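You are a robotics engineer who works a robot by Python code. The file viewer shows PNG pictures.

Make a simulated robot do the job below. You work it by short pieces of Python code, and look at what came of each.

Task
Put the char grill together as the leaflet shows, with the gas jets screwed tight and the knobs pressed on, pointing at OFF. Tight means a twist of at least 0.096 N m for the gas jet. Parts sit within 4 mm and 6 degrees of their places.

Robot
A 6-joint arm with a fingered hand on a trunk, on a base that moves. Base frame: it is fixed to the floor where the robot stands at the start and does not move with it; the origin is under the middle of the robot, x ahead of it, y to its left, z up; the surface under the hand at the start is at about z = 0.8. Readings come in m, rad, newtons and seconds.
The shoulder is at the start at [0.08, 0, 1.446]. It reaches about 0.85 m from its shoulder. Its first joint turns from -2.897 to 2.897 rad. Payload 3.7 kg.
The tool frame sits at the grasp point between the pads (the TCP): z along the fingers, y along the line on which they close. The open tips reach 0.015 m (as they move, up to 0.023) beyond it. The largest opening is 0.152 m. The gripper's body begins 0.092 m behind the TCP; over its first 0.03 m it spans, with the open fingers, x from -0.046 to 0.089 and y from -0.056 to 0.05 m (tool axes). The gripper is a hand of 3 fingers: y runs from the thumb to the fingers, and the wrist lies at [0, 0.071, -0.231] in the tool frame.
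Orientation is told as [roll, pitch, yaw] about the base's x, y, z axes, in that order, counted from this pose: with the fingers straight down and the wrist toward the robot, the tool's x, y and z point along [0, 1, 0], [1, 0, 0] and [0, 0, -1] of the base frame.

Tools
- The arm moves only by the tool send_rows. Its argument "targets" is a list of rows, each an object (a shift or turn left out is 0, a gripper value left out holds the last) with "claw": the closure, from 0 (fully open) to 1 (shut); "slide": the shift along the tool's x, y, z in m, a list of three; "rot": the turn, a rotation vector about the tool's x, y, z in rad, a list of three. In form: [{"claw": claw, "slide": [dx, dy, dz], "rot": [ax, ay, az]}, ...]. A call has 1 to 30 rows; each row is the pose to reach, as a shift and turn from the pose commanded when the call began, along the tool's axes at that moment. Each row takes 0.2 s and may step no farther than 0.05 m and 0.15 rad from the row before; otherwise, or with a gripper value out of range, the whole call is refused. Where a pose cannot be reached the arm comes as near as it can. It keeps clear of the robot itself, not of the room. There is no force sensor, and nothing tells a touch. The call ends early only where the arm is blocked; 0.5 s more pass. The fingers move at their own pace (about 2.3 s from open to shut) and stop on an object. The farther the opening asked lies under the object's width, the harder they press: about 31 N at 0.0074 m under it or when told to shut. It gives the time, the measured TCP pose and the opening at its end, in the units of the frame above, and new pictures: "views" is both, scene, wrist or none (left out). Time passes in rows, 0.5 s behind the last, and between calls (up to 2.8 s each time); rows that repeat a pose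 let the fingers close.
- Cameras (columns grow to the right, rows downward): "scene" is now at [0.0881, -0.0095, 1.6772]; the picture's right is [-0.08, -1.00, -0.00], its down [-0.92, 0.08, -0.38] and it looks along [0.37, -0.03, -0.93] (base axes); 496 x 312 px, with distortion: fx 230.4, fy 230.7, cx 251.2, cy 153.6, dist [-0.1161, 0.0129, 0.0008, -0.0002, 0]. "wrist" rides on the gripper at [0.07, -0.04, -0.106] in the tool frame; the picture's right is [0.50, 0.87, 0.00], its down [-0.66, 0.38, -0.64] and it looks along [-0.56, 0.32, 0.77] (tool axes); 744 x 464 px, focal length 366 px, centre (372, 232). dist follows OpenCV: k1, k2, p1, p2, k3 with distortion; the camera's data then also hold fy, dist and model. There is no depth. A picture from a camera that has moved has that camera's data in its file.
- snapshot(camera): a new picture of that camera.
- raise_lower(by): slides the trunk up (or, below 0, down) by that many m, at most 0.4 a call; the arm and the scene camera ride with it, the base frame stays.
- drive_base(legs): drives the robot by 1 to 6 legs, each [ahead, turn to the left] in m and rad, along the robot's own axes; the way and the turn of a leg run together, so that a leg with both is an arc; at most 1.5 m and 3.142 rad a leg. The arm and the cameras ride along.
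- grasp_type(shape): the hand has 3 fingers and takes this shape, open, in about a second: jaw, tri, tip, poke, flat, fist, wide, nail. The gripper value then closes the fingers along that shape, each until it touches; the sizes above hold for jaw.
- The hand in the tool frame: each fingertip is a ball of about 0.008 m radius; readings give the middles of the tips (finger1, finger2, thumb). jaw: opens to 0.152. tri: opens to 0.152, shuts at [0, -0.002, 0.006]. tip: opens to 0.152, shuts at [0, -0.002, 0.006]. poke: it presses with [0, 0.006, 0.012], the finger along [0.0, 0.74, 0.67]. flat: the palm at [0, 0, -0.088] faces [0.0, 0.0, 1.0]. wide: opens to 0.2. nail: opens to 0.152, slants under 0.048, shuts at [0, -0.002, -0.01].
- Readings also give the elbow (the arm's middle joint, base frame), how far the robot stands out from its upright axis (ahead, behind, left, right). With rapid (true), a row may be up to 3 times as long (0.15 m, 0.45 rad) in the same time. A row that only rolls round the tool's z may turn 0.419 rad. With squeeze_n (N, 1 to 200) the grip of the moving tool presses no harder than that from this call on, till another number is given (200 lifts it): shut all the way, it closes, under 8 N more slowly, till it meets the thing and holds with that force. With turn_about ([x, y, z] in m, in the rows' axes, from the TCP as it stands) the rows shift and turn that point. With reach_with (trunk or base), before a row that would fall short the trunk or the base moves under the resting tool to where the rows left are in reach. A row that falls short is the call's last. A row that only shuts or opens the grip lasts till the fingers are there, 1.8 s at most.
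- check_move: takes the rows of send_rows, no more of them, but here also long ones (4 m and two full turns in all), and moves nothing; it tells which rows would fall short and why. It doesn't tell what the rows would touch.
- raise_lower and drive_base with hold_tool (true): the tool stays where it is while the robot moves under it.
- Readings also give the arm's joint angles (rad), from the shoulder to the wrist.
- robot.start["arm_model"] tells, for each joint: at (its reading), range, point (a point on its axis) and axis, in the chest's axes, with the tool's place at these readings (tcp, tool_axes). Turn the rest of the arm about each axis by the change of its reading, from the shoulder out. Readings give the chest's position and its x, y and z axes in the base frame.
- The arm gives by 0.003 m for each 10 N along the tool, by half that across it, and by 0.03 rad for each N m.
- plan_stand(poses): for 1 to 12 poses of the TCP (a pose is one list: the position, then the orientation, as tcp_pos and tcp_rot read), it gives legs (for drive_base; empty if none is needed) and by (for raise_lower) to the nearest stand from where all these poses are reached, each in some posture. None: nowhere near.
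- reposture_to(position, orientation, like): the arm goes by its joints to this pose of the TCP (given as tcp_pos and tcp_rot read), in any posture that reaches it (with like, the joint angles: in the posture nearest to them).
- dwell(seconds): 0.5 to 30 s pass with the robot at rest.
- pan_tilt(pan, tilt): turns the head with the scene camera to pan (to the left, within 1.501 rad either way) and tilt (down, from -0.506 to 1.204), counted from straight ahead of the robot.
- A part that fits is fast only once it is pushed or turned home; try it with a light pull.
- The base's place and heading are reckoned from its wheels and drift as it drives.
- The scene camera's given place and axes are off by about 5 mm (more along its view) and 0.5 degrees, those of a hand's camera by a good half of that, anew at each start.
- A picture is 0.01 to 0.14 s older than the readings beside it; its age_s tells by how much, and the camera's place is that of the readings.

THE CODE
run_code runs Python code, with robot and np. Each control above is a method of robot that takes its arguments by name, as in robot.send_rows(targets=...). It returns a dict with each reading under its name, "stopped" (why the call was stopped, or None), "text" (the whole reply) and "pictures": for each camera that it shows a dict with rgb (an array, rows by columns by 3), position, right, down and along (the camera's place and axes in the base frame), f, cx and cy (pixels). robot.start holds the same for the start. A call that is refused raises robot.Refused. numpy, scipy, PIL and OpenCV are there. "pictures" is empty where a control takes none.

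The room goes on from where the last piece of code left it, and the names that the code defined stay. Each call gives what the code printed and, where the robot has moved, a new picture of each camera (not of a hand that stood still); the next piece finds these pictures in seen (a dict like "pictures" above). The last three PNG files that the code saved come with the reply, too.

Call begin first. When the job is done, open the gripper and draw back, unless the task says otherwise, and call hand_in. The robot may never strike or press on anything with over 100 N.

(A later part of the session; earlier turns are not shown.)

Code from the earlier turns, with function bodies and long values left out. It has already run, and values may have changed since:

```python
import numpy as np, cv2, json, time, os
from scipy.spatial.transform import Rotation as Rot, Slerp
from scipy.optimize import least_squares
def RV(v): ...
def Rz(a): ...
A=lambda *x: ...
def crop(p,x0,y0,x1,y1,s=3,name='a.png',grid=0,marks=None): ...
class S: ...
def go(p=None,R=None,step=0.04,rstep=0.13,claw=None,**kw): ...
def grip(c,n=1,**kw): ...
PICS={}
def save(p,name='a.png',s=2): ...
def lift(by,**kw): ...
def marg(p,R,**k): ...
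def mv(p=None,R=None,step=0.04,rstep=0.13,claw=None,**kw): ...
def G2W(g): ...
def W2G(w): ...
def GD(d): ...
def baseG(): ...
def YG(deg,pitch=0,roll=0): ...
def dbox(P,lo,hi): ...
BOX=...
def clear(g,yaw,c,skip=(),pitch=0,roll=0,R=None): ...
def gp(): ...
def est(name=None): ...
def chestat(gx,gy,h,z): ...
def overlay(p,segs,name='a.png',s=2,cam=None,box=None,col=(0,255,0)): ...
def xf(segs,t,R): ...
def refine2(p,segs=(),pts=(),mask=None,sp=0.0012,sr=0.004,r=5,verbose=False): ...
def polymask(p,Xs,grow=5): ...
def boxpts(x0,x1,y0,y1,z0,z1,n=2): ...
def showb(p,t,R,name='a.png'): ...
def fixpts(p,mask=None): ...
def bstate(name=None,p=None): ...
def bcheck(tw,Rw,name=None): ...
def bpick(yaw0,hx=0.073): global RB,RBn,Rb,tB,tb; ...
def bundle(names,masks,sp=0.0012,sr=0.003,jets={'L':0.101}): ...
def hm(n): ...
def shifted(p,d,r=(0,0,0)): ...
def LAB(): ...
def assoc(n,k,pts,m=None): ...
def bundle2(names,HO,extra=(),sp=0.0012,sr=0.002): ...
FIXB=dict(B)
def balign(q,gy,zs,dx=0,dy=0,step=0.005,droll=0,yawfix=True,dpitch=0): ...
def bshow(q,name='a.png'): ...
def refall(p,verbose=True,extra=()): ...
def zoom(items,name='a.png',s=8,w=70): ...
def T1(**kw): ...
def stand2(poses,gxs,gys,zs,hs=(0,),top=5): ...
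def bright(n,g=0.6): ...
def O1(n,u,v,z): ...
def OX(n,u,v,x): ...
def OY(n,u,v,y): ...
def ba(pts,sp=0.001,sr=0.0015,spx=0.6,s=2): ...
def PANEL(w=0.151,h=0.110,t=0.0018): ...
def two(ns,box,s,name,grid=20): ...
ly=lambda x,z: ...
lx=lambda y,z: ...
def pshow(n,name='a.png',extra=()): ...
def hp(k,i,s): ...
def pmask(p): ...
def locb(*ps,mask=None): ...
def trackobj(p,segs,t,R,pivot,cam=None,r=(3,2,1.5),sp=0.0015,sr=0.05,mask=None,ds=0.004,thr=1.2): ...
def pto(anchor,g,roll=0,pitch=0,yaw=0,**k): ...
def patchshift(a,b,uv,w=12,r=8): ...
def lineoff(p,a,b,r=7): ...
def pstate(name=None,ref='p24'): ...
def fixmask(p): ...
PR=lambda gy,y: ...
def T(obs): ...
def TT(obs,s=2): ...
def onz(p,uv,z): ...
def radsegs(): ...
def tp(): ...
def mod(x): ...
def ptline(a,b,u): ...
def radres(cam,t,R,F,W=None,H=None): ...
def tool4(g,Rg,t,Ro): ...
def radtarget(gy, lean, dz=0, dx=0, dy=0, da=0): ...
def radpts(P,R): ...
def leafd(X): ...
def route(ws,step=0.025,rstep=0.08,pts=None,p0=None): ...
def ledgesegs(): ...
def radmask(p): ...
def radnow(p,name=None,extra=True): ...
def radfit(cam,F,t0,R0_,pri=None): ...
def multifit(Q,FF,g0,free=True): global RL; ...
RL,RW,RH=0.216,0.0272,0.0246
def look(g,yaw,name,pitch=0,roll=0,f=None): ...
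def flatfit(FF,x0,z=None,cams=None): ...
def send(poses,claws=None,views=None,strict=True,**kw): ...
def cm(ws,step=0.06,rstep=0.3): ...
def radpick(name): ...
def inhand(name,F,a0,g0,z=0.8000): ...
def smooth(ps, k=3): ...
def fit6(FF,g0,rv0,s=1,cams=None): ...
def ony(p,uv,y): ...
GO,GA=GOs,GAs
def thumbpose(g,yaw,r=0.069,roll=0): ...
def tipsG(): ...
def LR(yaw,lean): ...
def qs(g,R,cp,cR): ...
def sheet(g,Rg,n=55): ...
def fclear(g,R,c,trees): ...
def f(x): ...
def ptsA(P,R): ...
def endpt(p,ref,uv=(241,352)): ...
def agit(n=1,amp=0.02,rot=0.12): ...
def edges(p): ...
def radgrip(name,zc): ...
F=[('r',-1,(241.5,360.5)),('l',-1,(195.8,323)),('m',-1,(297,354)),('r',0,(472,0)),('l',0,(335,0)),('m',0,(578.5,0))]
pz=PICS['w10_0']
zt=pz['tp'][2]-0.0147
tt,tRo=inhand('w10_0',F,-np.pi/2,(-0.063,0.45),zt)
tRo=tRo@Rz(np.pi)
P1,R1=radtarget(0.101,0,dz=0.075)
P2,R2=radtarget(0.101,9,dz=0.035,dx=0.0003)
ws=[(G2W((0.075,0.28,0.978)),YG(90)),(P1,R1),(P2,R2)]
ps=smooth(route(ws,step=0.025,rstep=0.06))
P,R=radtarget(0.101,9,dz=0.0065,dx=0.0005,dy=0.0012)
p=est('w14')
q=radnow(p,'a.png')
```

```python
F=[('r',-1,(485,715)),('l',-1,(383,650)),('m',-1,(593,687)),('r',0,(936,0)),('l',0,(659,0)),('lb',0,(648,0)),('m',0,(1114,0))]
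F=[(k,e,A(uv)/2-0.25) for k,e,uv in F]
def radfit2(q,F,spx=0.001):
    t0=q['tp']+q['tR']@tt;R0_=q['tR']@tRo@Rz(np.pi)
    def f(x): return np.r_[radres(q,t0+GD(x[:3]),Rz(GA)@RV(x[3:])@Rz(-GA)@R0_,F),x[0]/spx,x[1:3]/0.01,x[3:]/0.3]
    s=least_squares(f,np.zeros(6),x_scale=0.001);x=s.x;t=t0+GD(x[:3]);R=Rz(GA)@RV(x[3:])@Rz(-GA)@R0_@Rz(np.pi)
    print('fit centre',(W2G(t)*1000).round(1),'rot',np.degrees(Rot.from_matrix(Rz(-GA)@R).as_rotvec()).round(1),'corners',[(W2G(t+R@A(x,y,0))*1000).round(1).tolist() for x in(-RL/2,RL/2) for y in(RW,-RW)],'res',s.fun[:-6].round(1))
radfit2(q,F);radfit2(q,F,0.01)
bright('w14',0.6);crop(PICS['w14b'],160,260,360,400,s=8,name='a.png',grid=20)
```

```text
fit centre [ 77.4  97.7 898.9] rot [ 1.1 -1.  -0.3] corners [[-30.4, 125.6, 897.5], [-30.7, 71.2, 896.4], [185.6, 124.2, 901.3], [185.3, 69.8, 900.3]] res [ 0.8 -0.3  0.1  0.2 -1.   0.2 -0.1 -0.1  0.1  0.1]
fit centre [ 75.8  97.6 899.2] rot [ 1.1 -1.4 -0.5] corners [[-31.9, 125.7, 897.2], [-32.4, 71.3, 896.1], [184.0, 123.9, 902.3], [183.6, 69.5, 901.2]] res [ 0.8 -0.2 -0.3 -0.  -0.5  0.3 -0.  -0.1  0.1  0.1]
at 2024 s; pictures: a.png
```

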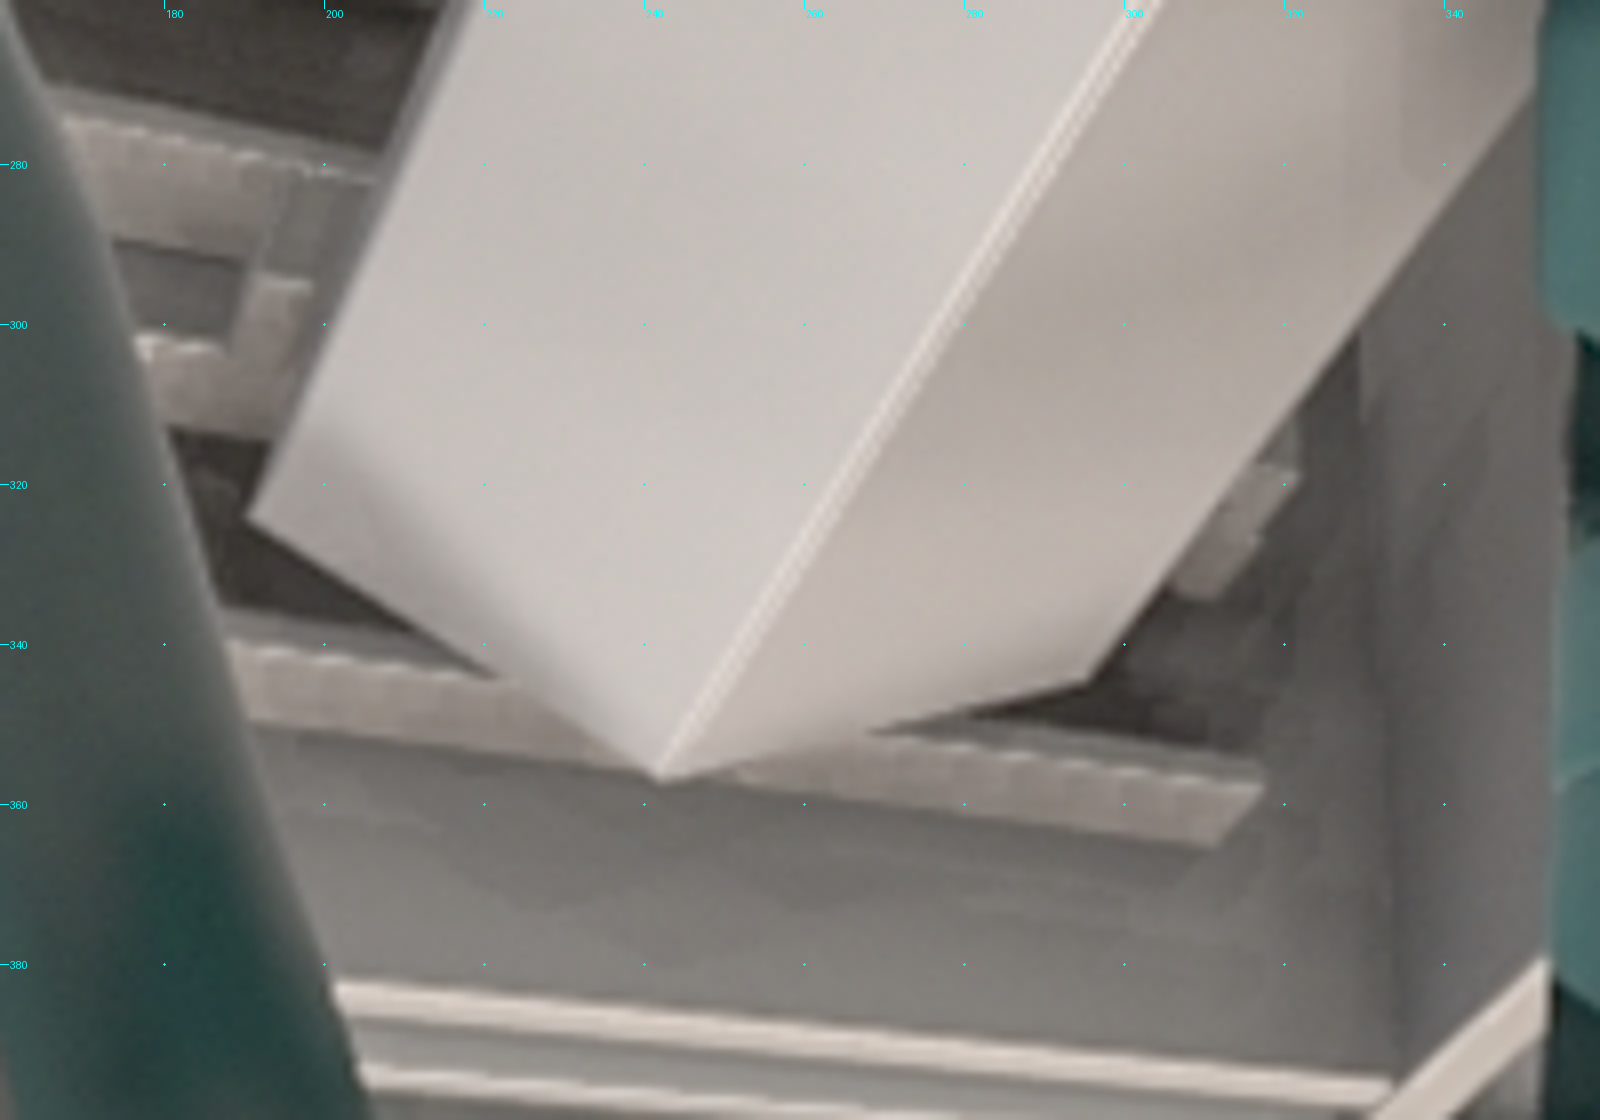

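```python
go(S.pc+GD((0,0.003,0)));p=est('w15');q=radnow(p);print(tp(),S.pe-S.pc)
go(S.pc+GD((0,0,-0.004)),step=0.002);p=est('w16');q=radnow(p);print(tp(),S.pe-S.pc)
bright('w15',0.6);bright('w16',0.6);two(['w15b','w16b'],(160,260,360,400),4.8,'a.png');save(p,'b.png',2)
```

```text
refine2 (6, 0) [ 0.6 -0.3  0.1] [ 0.   -0.02 -0.03]
rad centre [ 77.7 102.8 901.2] rot deg [ 8.8 -0.4 -0.1] corners [[-30.2, 130.0, 904.8], [-30.3, 76.2, 896.4], [185.8, 129.4, 906.1], [185.6, 75.6, 897.7]]
([[26.4, 16.2, 4.0], [-26.8, 16.3, 3.7], [0.3, -49.2, 5.6]], 68.7) [-0.0007 -0.002   0.0013]
refine2 (7, 0) [0.3 0.5 0.9] [-0.05 -0.08 -0.16]
rad centre [ 77.8 103.2 898.6] rot deg [ 8.6 -0.5 -0.1] corners [[-30.1, 130.3, 901.7], [-30.2, 76.6, 893.6], [185.9, 129.8, 903.6], [185.8, 76.0, 895.5]]
([[26.4, 16.2, 4.0], [-26.8, 16.3, 3.7], [0.3, -49.2, 5.6]], 68.8) [-0.0003 -0.0022  0.0018]
at 2026 s; pictures: scene, wrist, a.png, b.png
```

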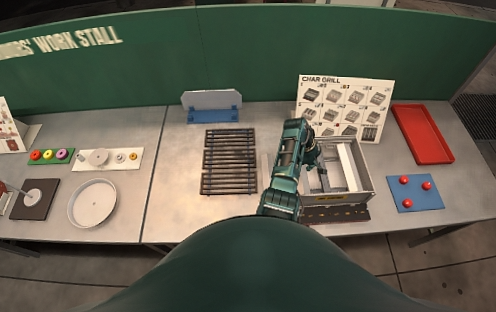

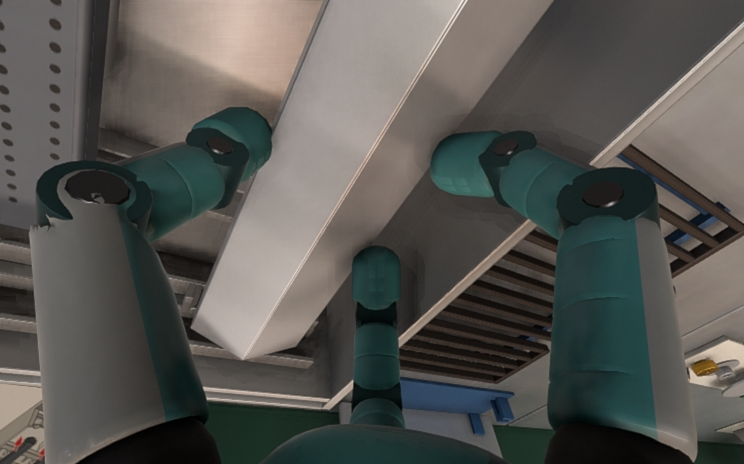

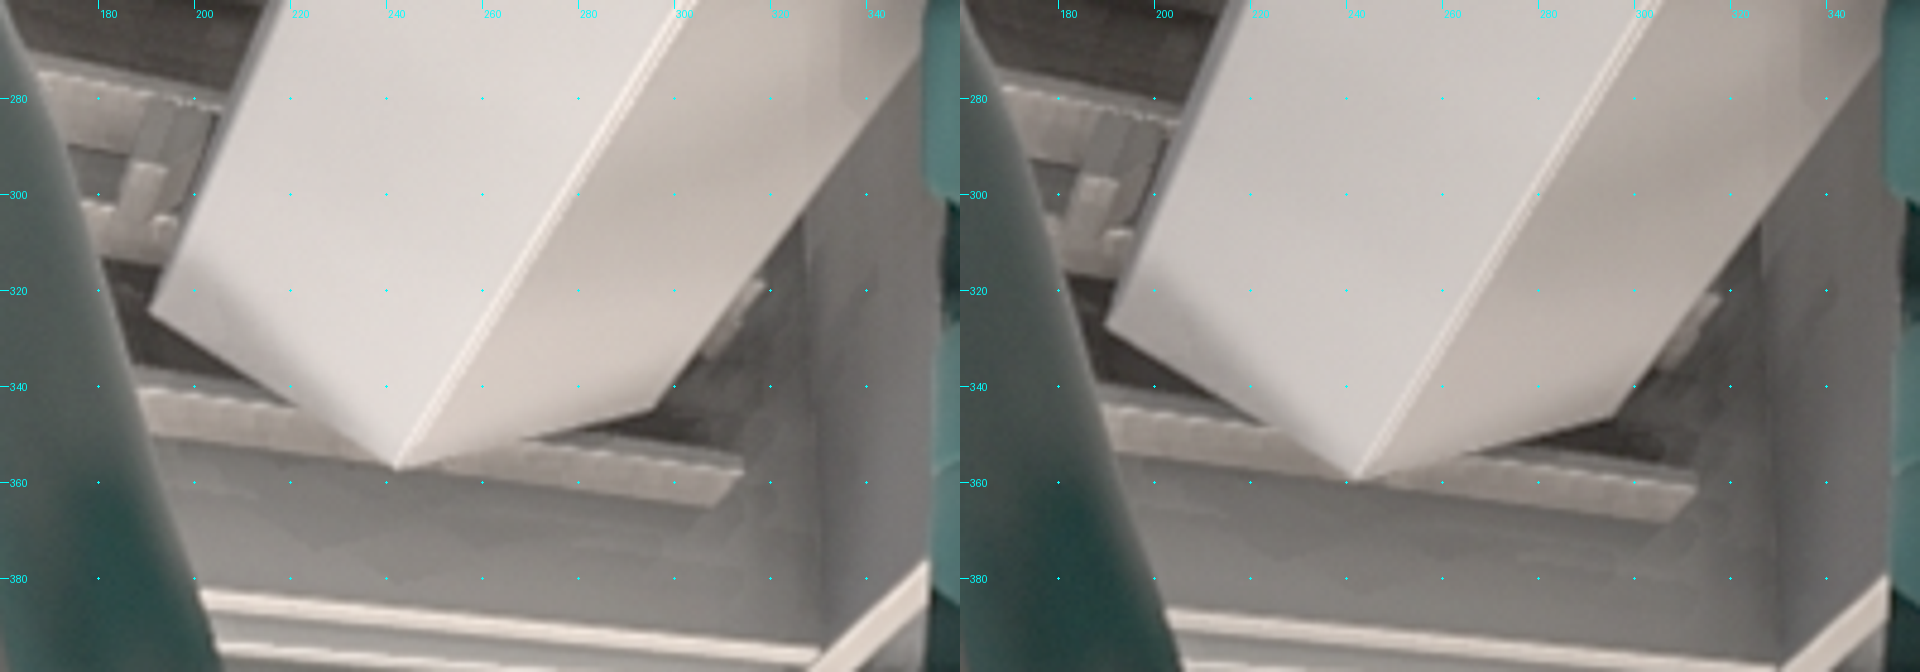

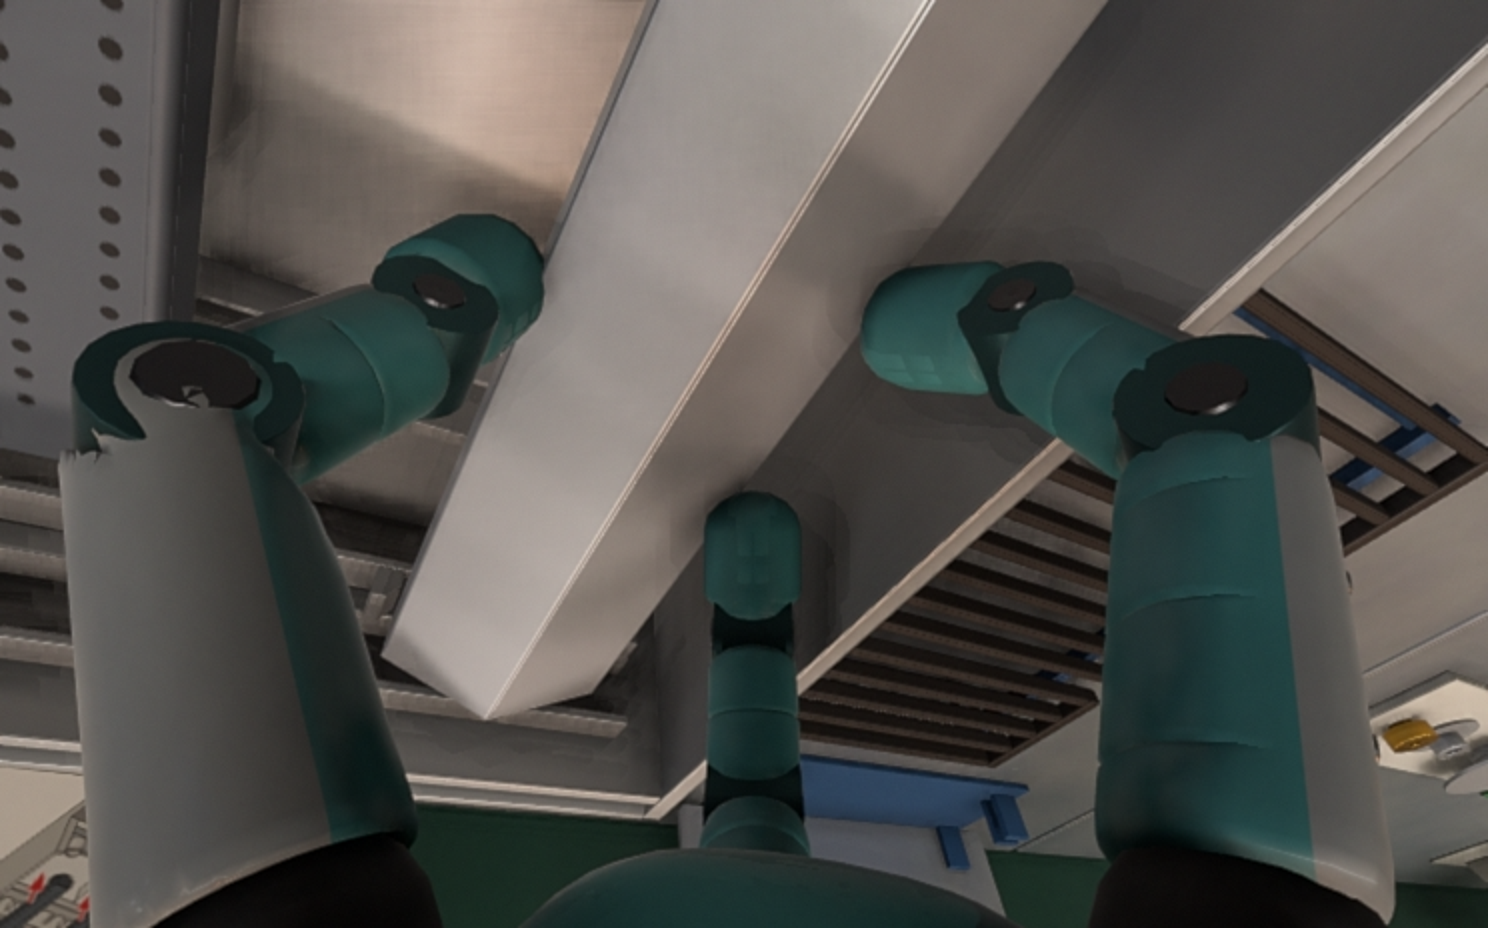

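```python
go(S.pc+GD((-0.003,0,0.0005)));p=est('w17');q=radnow(p);print(tp(),S.pe-S.pc)
bright('w17',0.6);two(['w16b','w17b'],(160,260,360,400),4.8,'a.png')
```

```text
refine2 (8, 0) [-0.1 -1.   0.6] [-0.05 -0.03 -0.02]
rad centre [ 74.5 103.6 896.5] rot deg [ 8.8 -0.3 -0. ] corners [[-33.5, 130.6, 900.1], [-33.5, 76.8, 891.8], [182.5, 130.4, 901.1], [182.5, 76.6, 892.8]]
([[26.4, 16.2, 4.0], [-26.8, 16.3, 3.7], [0.3, -49.2, 5.6]], 68.8) [-0.0006 -0.0003 -0.0004]
at 2026 s; pictures: scene, wrist, a.png
```

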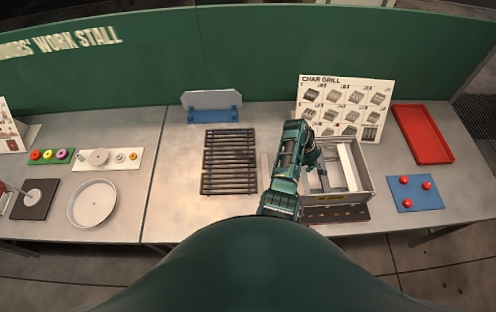

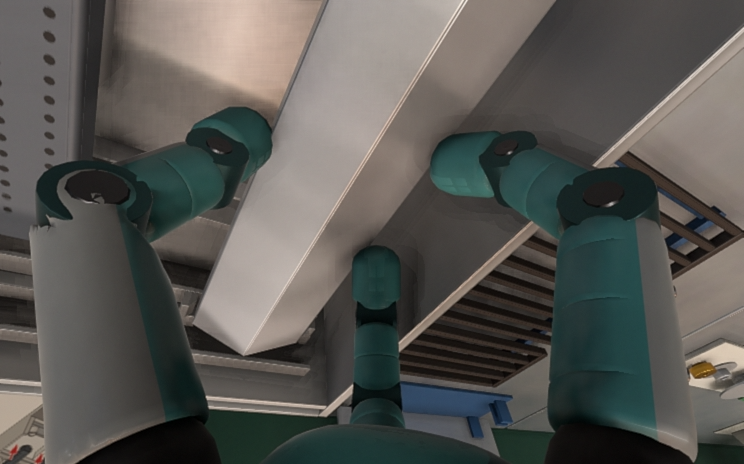

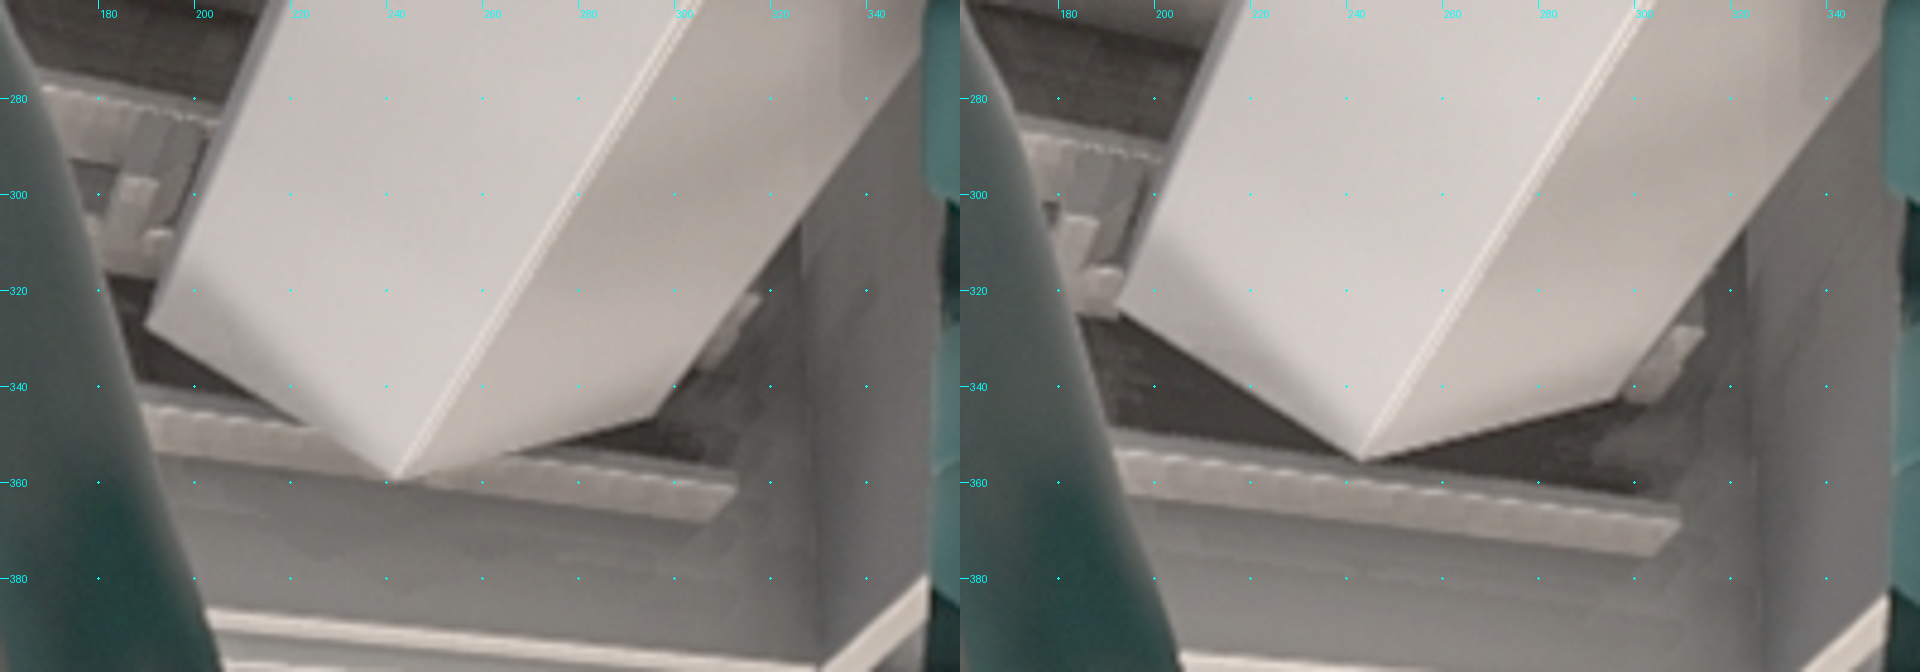

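```python
go(S.pc+GD((0.0003,-0.002,-0.0025)));p=est('w18');q=radnow(p)
print(clear(W2G(S.p),0,0.44,R=S.R))
grip(0.44,n=3);print(tp())
p=est('w19')
go(S.pc-S.Rc[:,2]*0.03,step=0.008)
go(S.pc+A(0,0,0.055),step=0.02)
grip(0.15,squeeze_n=200)
look((0.02,0.09,1.0),70,'x0',f='a.png')
look((0.0,0.03,1.0),110,'x1',f='b.png')
look((0.06,0.01,1.0),140,'x2',f='c.png')
```

```text
refine2 (9, 0) [ 0.2 -0.4  0.6] [-0.06 -0.03 -0.07]
rad centre [ 74.8 102.5 895.7] rot deg [ 8.8  0.  -0.1] corners [[-33.2, 129.6, 899.9], [-33.3, 75.8, 891.6], [182.8, 129.2, 899.8], [182.7, 75.4, 891.5]]
(np.float64(0.4), 'wallL')
([[44.4, 25.8, 6.2], [-45.7, 25.3, 6.2], [-0.1, -51.3, 6.9]], 85.2)
ok True n 3 marg 0.13 env (0.039, 'grill') leaf None
ok True n 6 marg 0.2 env (0.049, 'grill') leaf None
path fails at 4 [ 0.4059 -0.092   1.    ] [0.    0.    2.694] None [ 0.539   0.4572  0.      1.5121 -0.1505 -1.2889 -2.9215]
ok False n 5 marg -0.03 env None leaf None
at 2034 s; pictures: scene, wrist, a.png, b.png
```

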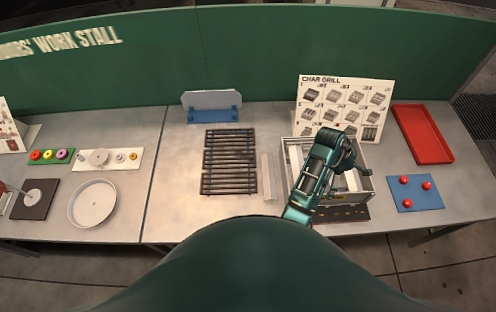

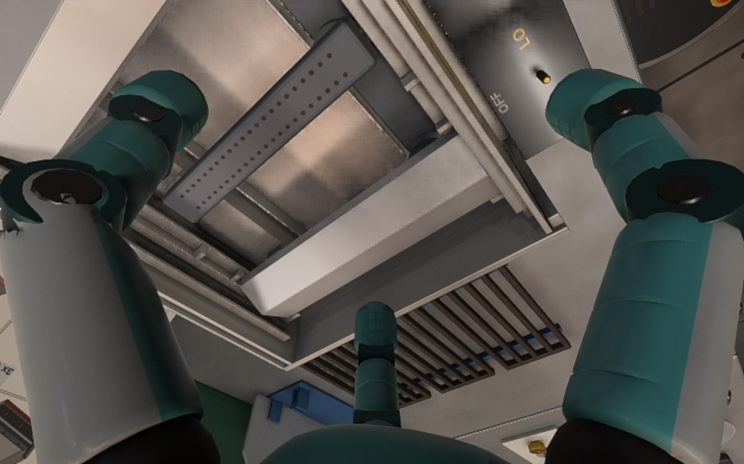

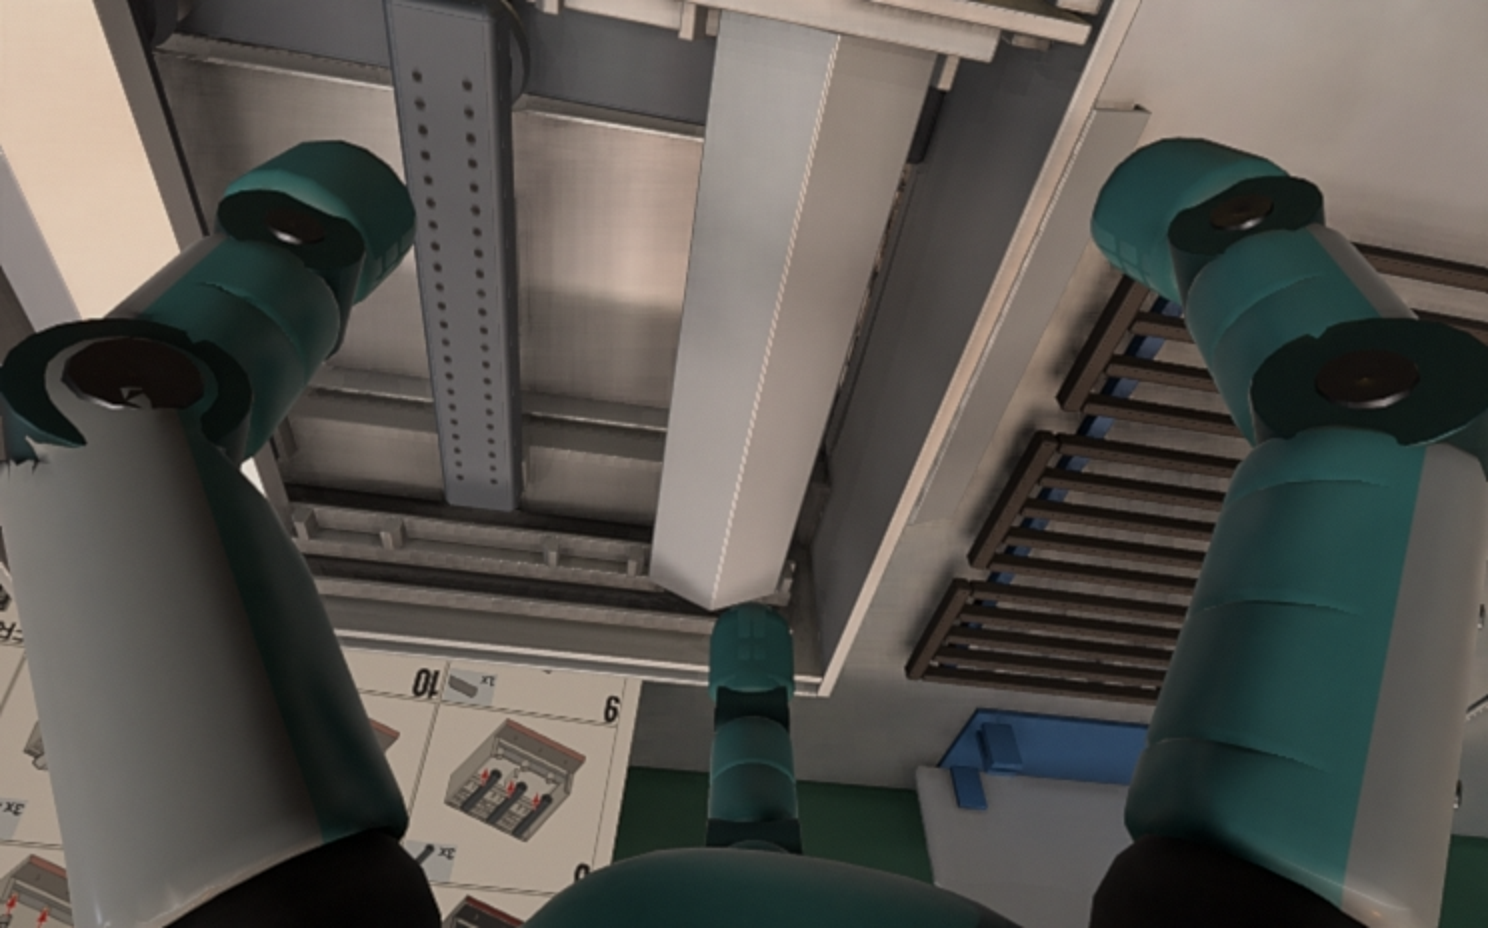

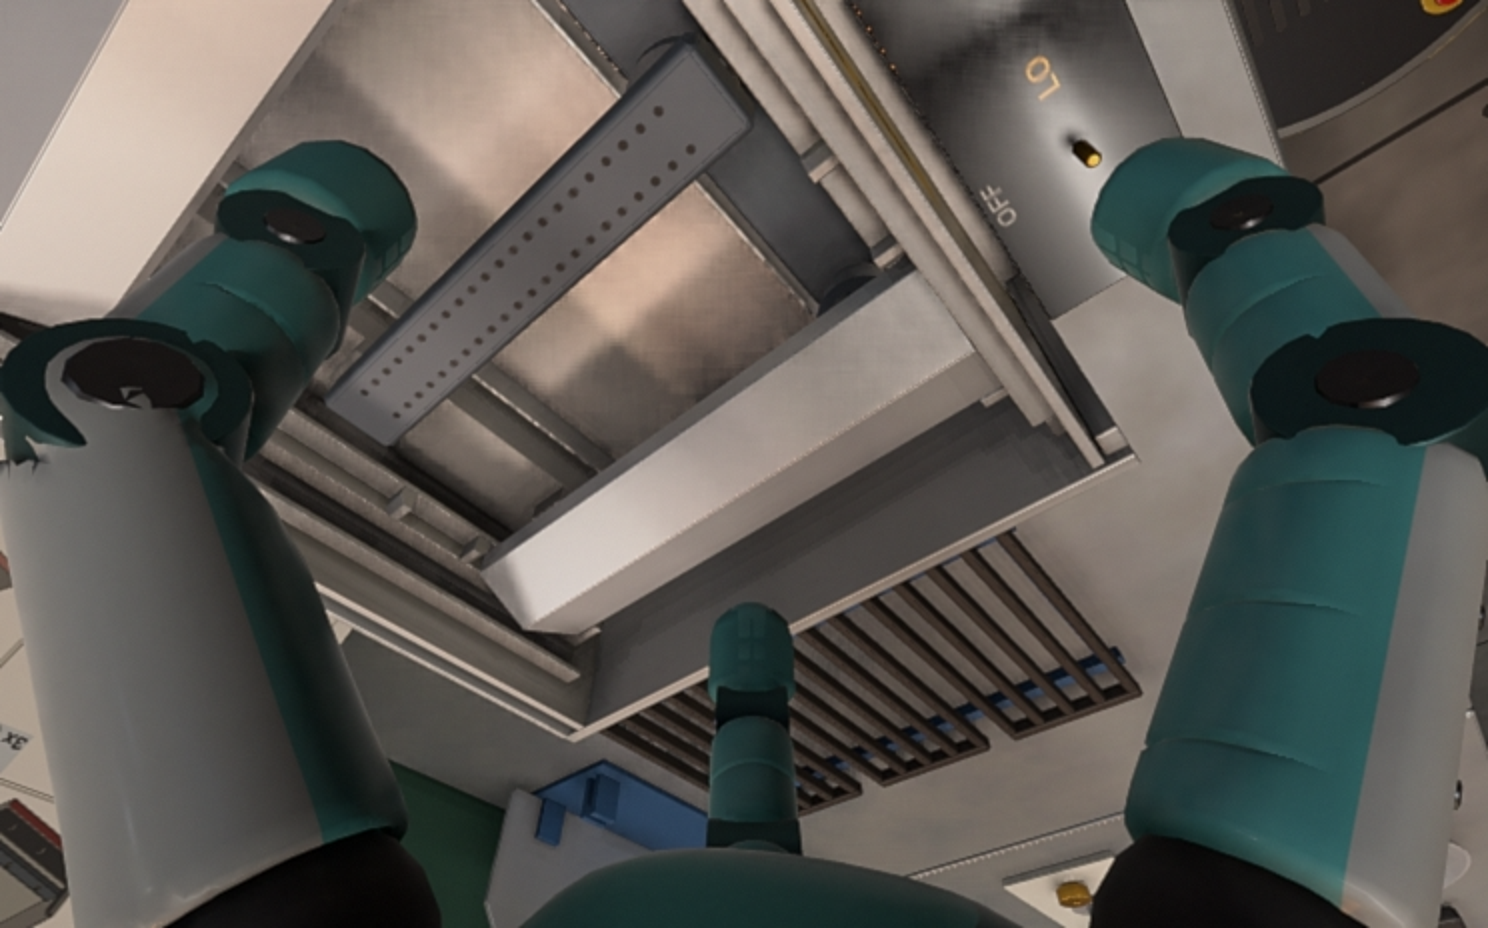

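```python
FIXB_L=FIXB.pop('L')
Q={n:refine2(PICS[n],pts=fixpts(PICS[n]),verbose=True) for n in('x0','x1')}
FF={'x0':[('r',1,(711,611)),('m',1,(649,578)),('r',0,(838,35)),('m',0,(720,11)),('l',0,(938,55)),('l',0,(778,590))],
'x1':[('r',1,(524,629)),('m',1,(481,571)),('l',1,(577,636)),('r',0,(975,350)),('m',0,(917,268)),('l',0,(1000,390)),('mb',0,(900,260))]}
x=multifit(Q,FF,(0.078,0.101,0.889),free=False)
BOX['radL']=([-0.03,0.075,0.889],[0.187,0.130,0.905])
```

```text
refine2 (6, 0) [1.  0.3 0.6] [-0.01 -0.14 -0.05]
refine2 (6, 0) [ 1.7  0.6 -0.1] [ 0.05 -0.05 -0.03]
centre [ 76.6 102.9 891.2] rot [2.13 0.25 0.29] L W H [216.   27.2  24.6] rms 0.52
at 2034 s; pictures: none, as the robot has not moved
```

```python
look((0.0,0.22,1.0),105,'y0')
p=look((0.07,0.26,0.97),100,'y1',f='a.png')
b=baseG()
for cz in(1.45,1.36,1.32,1.28):
    cp,cR=chestat(b[0],b[1],b[2],cz)
    print(cz,[round(float(marg(*thumbpose((x,0.209,z),105,roll=8),cp=cp,cR=cR)),2) for x,z in((0.1,0.9),(0.228,0.87),(0.228,0.817),(0.15,0.817),(0.07,0.817),(0.07,0.88))])
overlay(p,xf(radsegs(),G2W((0.099,0.213,0.8003)),Rz(GA)),'a.png',2)
```

```text
ok True n 5 marg 0.2 env (0.049, 'grill') leaf None
ok True n 3 marg 0.22 env (0.032, 'grill') leaf None
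1.45 [0.47, -9.0, -9.0, -9.0, 0.7, 0.48]
1.36 [0.2, 0.36, -9.0, 0.56, 0.4, 0.21]
1.32 [0.09, 0.55, -9.0, 0.43, 0.28, 0.09]
1.28 [-0.02, 0.42, 0.6, 0.31, 0.16, -0.02]
at 2036 s; pictures: scene, wrist, a.png
```

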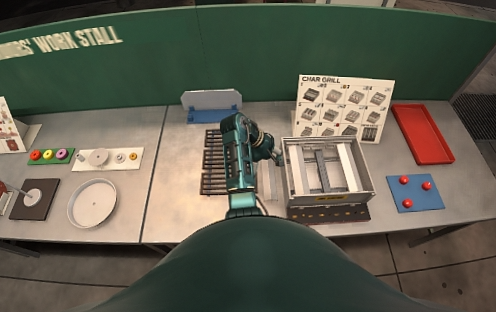

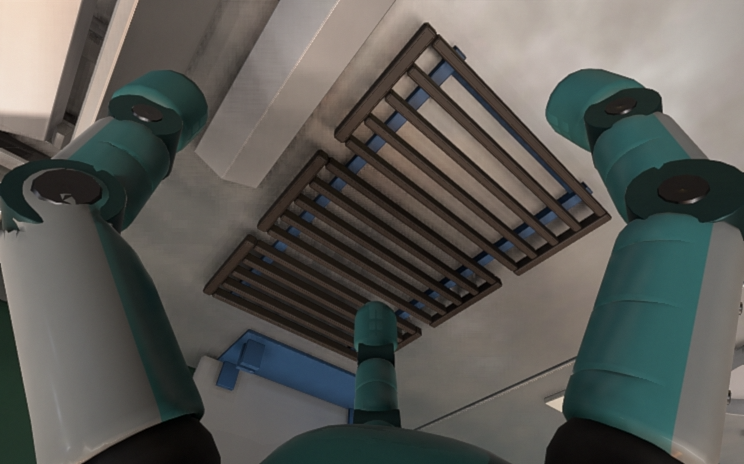

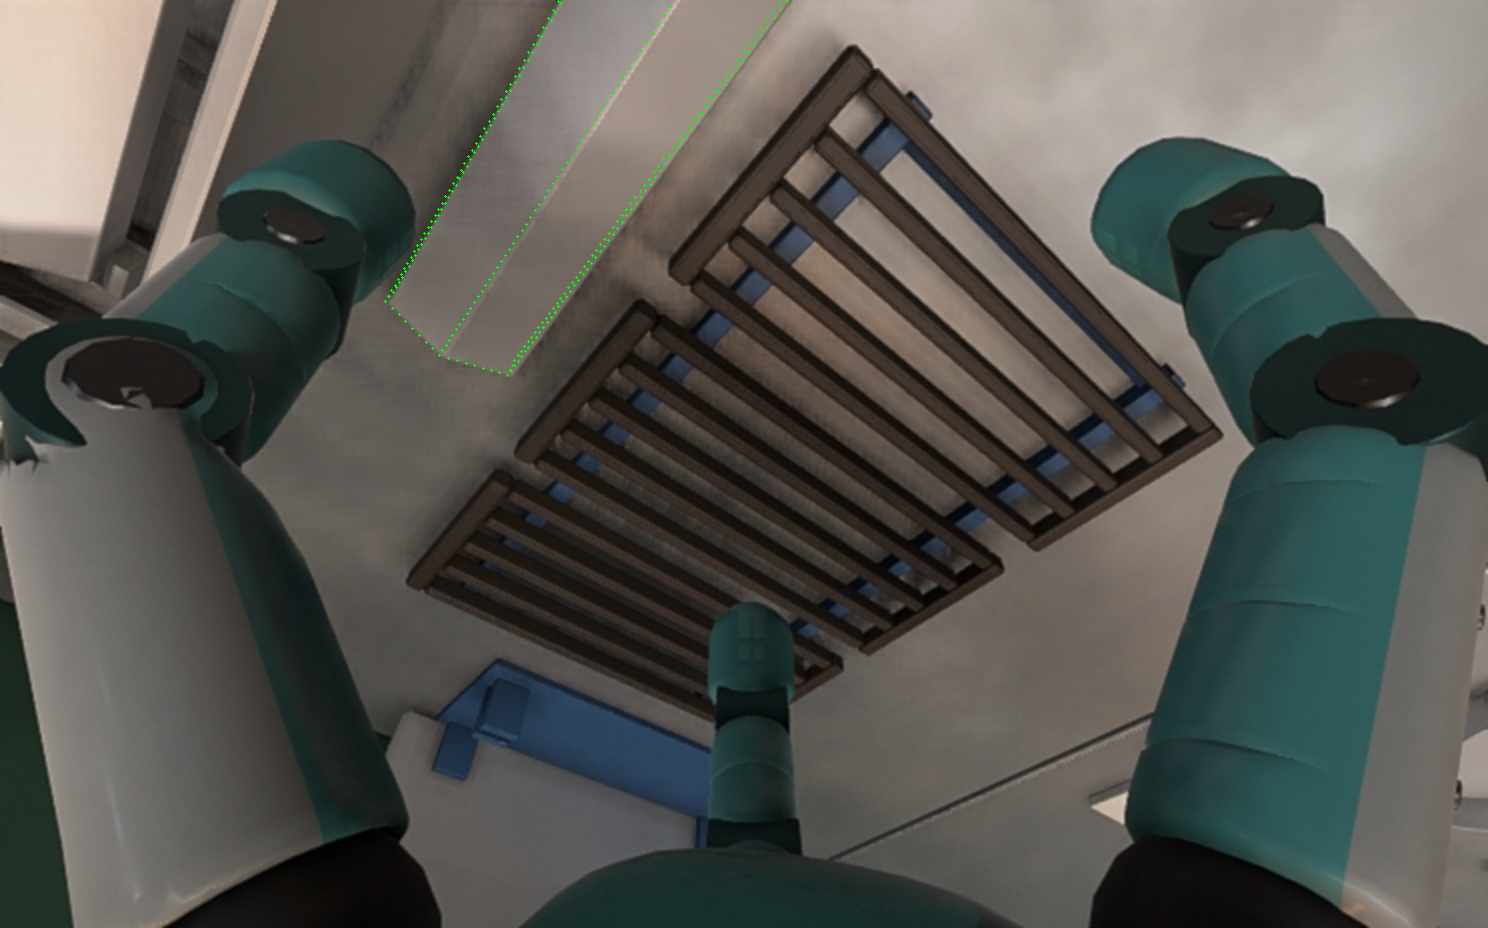

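```python
grip(0.2)
P,R=thumbpose((0.15,0.215,1.03),105,roll=6);print(cm([(P,R)])[:60]);mv(P,R)
lift(-0.16);print(S.cp,tipsG())
ws=[thumbpose((0.226,0.21,0.865),105,roll=6),thumbpose((0.226,0.21,0.822),105,roll=6),thumbpose((0.075,0.222,0.822),105,roll=6)]
t=cm(ws,0.03);print(t[:200]);print([clear(W2G(a),0,0.2,R=b) for a,b in ws])
if t.startswith('every'):
    mv(*ws[0]);mv(*ws[1],step=0.01);print(tipsG());p=est('y2')
    mv(*thumbpose((0.16,0.213,0.822),105,roll=6),step=0.006);p=est('y3');print(tipsG())
    two(['y2','y3'],(0,0,500,400),1.9,'a.png',grid=0)
```

```text
every row is in reach
fingertips at the last pose, as now be
[-0.1575  0.0647  1.2931] [[64.0, 296.4, 878.1], [180.3, 328.1, 882.2], [148.8, 213.0, 869.8]]
every row is in reach
fingertips at the last pose, as now bent (base frame): [[0.263, 0.179, 0.831], [0.368, 0.237, 0.834], [0.367, 0.118, 0.822]]
[(np.float64(37.0), 'wallL'), (np.float64(29.6), 'wallL'), (np.float64(41.6), 'wallL')]
[[139.6, 293.1, 831.4], [255.9, 324.9, 835.0], [224.4, 209.8, 822.4]]
[[73.9, 297.2, 831.3], [191.4, 329.0, 833.6], [159.9, 213.8, 821.3]]
at 2046 s; pictures: scene, wrist, a.png
```

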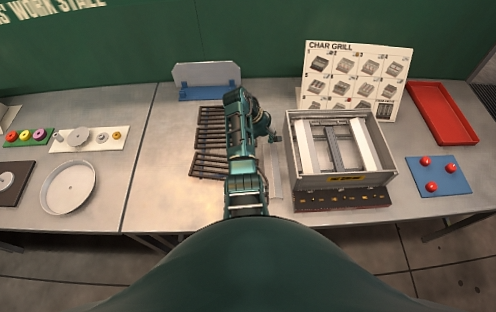

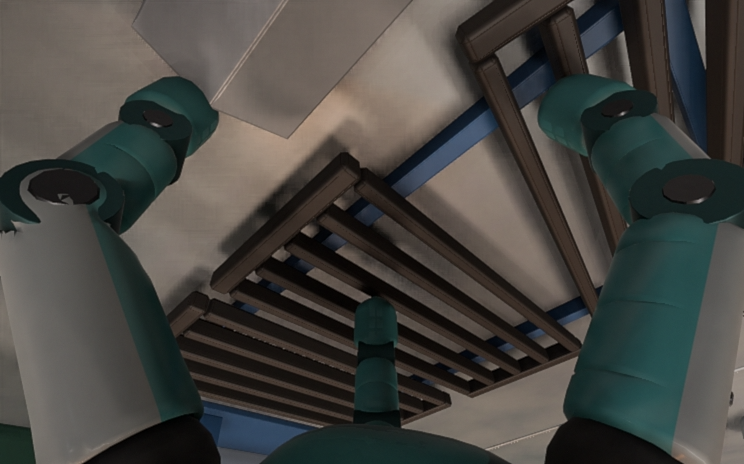

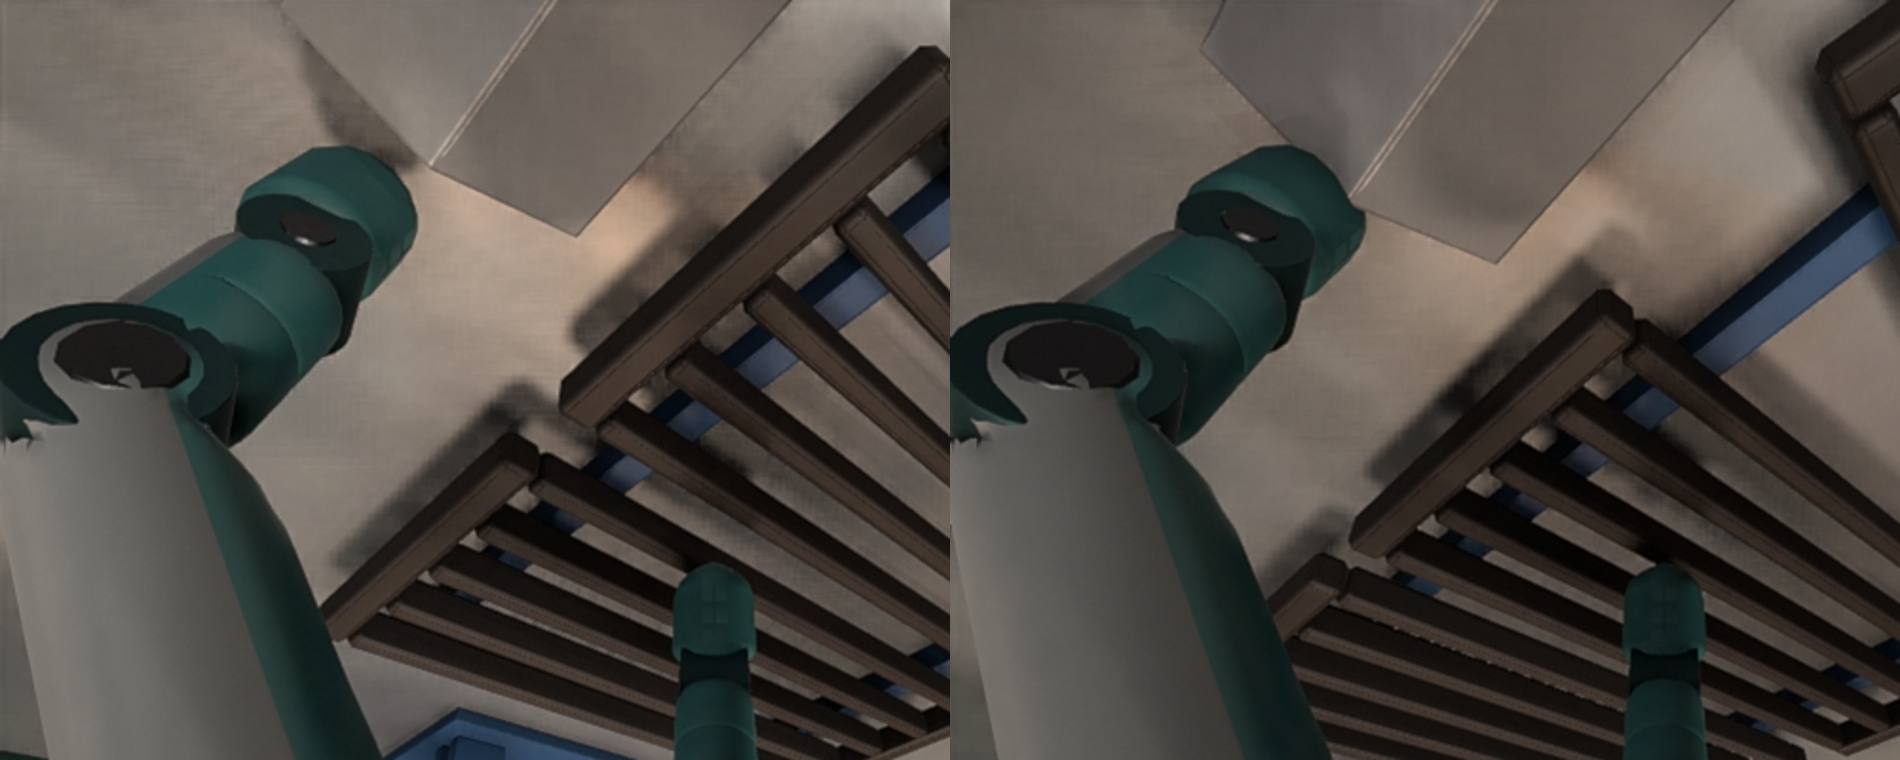

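```python
go(S.pc+GD((0.004,0,0.004)));go(S.pc+A(0,0,0.045),step=0.01)
lift(0.13);print(S.cp,gp())
p=look((0.0,0.27,1.0),125,'y4',f='a.png')
p=look((0.0,0.30,0.97),100,'y5',f='b.png')
```

```text
[-0.1581  0.0651  1.421 ] [ 144.7  279.5 1011.6]
ok True n 4 marg 0.19 env (0.071, 'grill') leaf None
ok True n 4 marg 0.03 env (0.067, 'grill') leaf None
at 2053 s; pictures: scene, wrist, a.png, b.png
```

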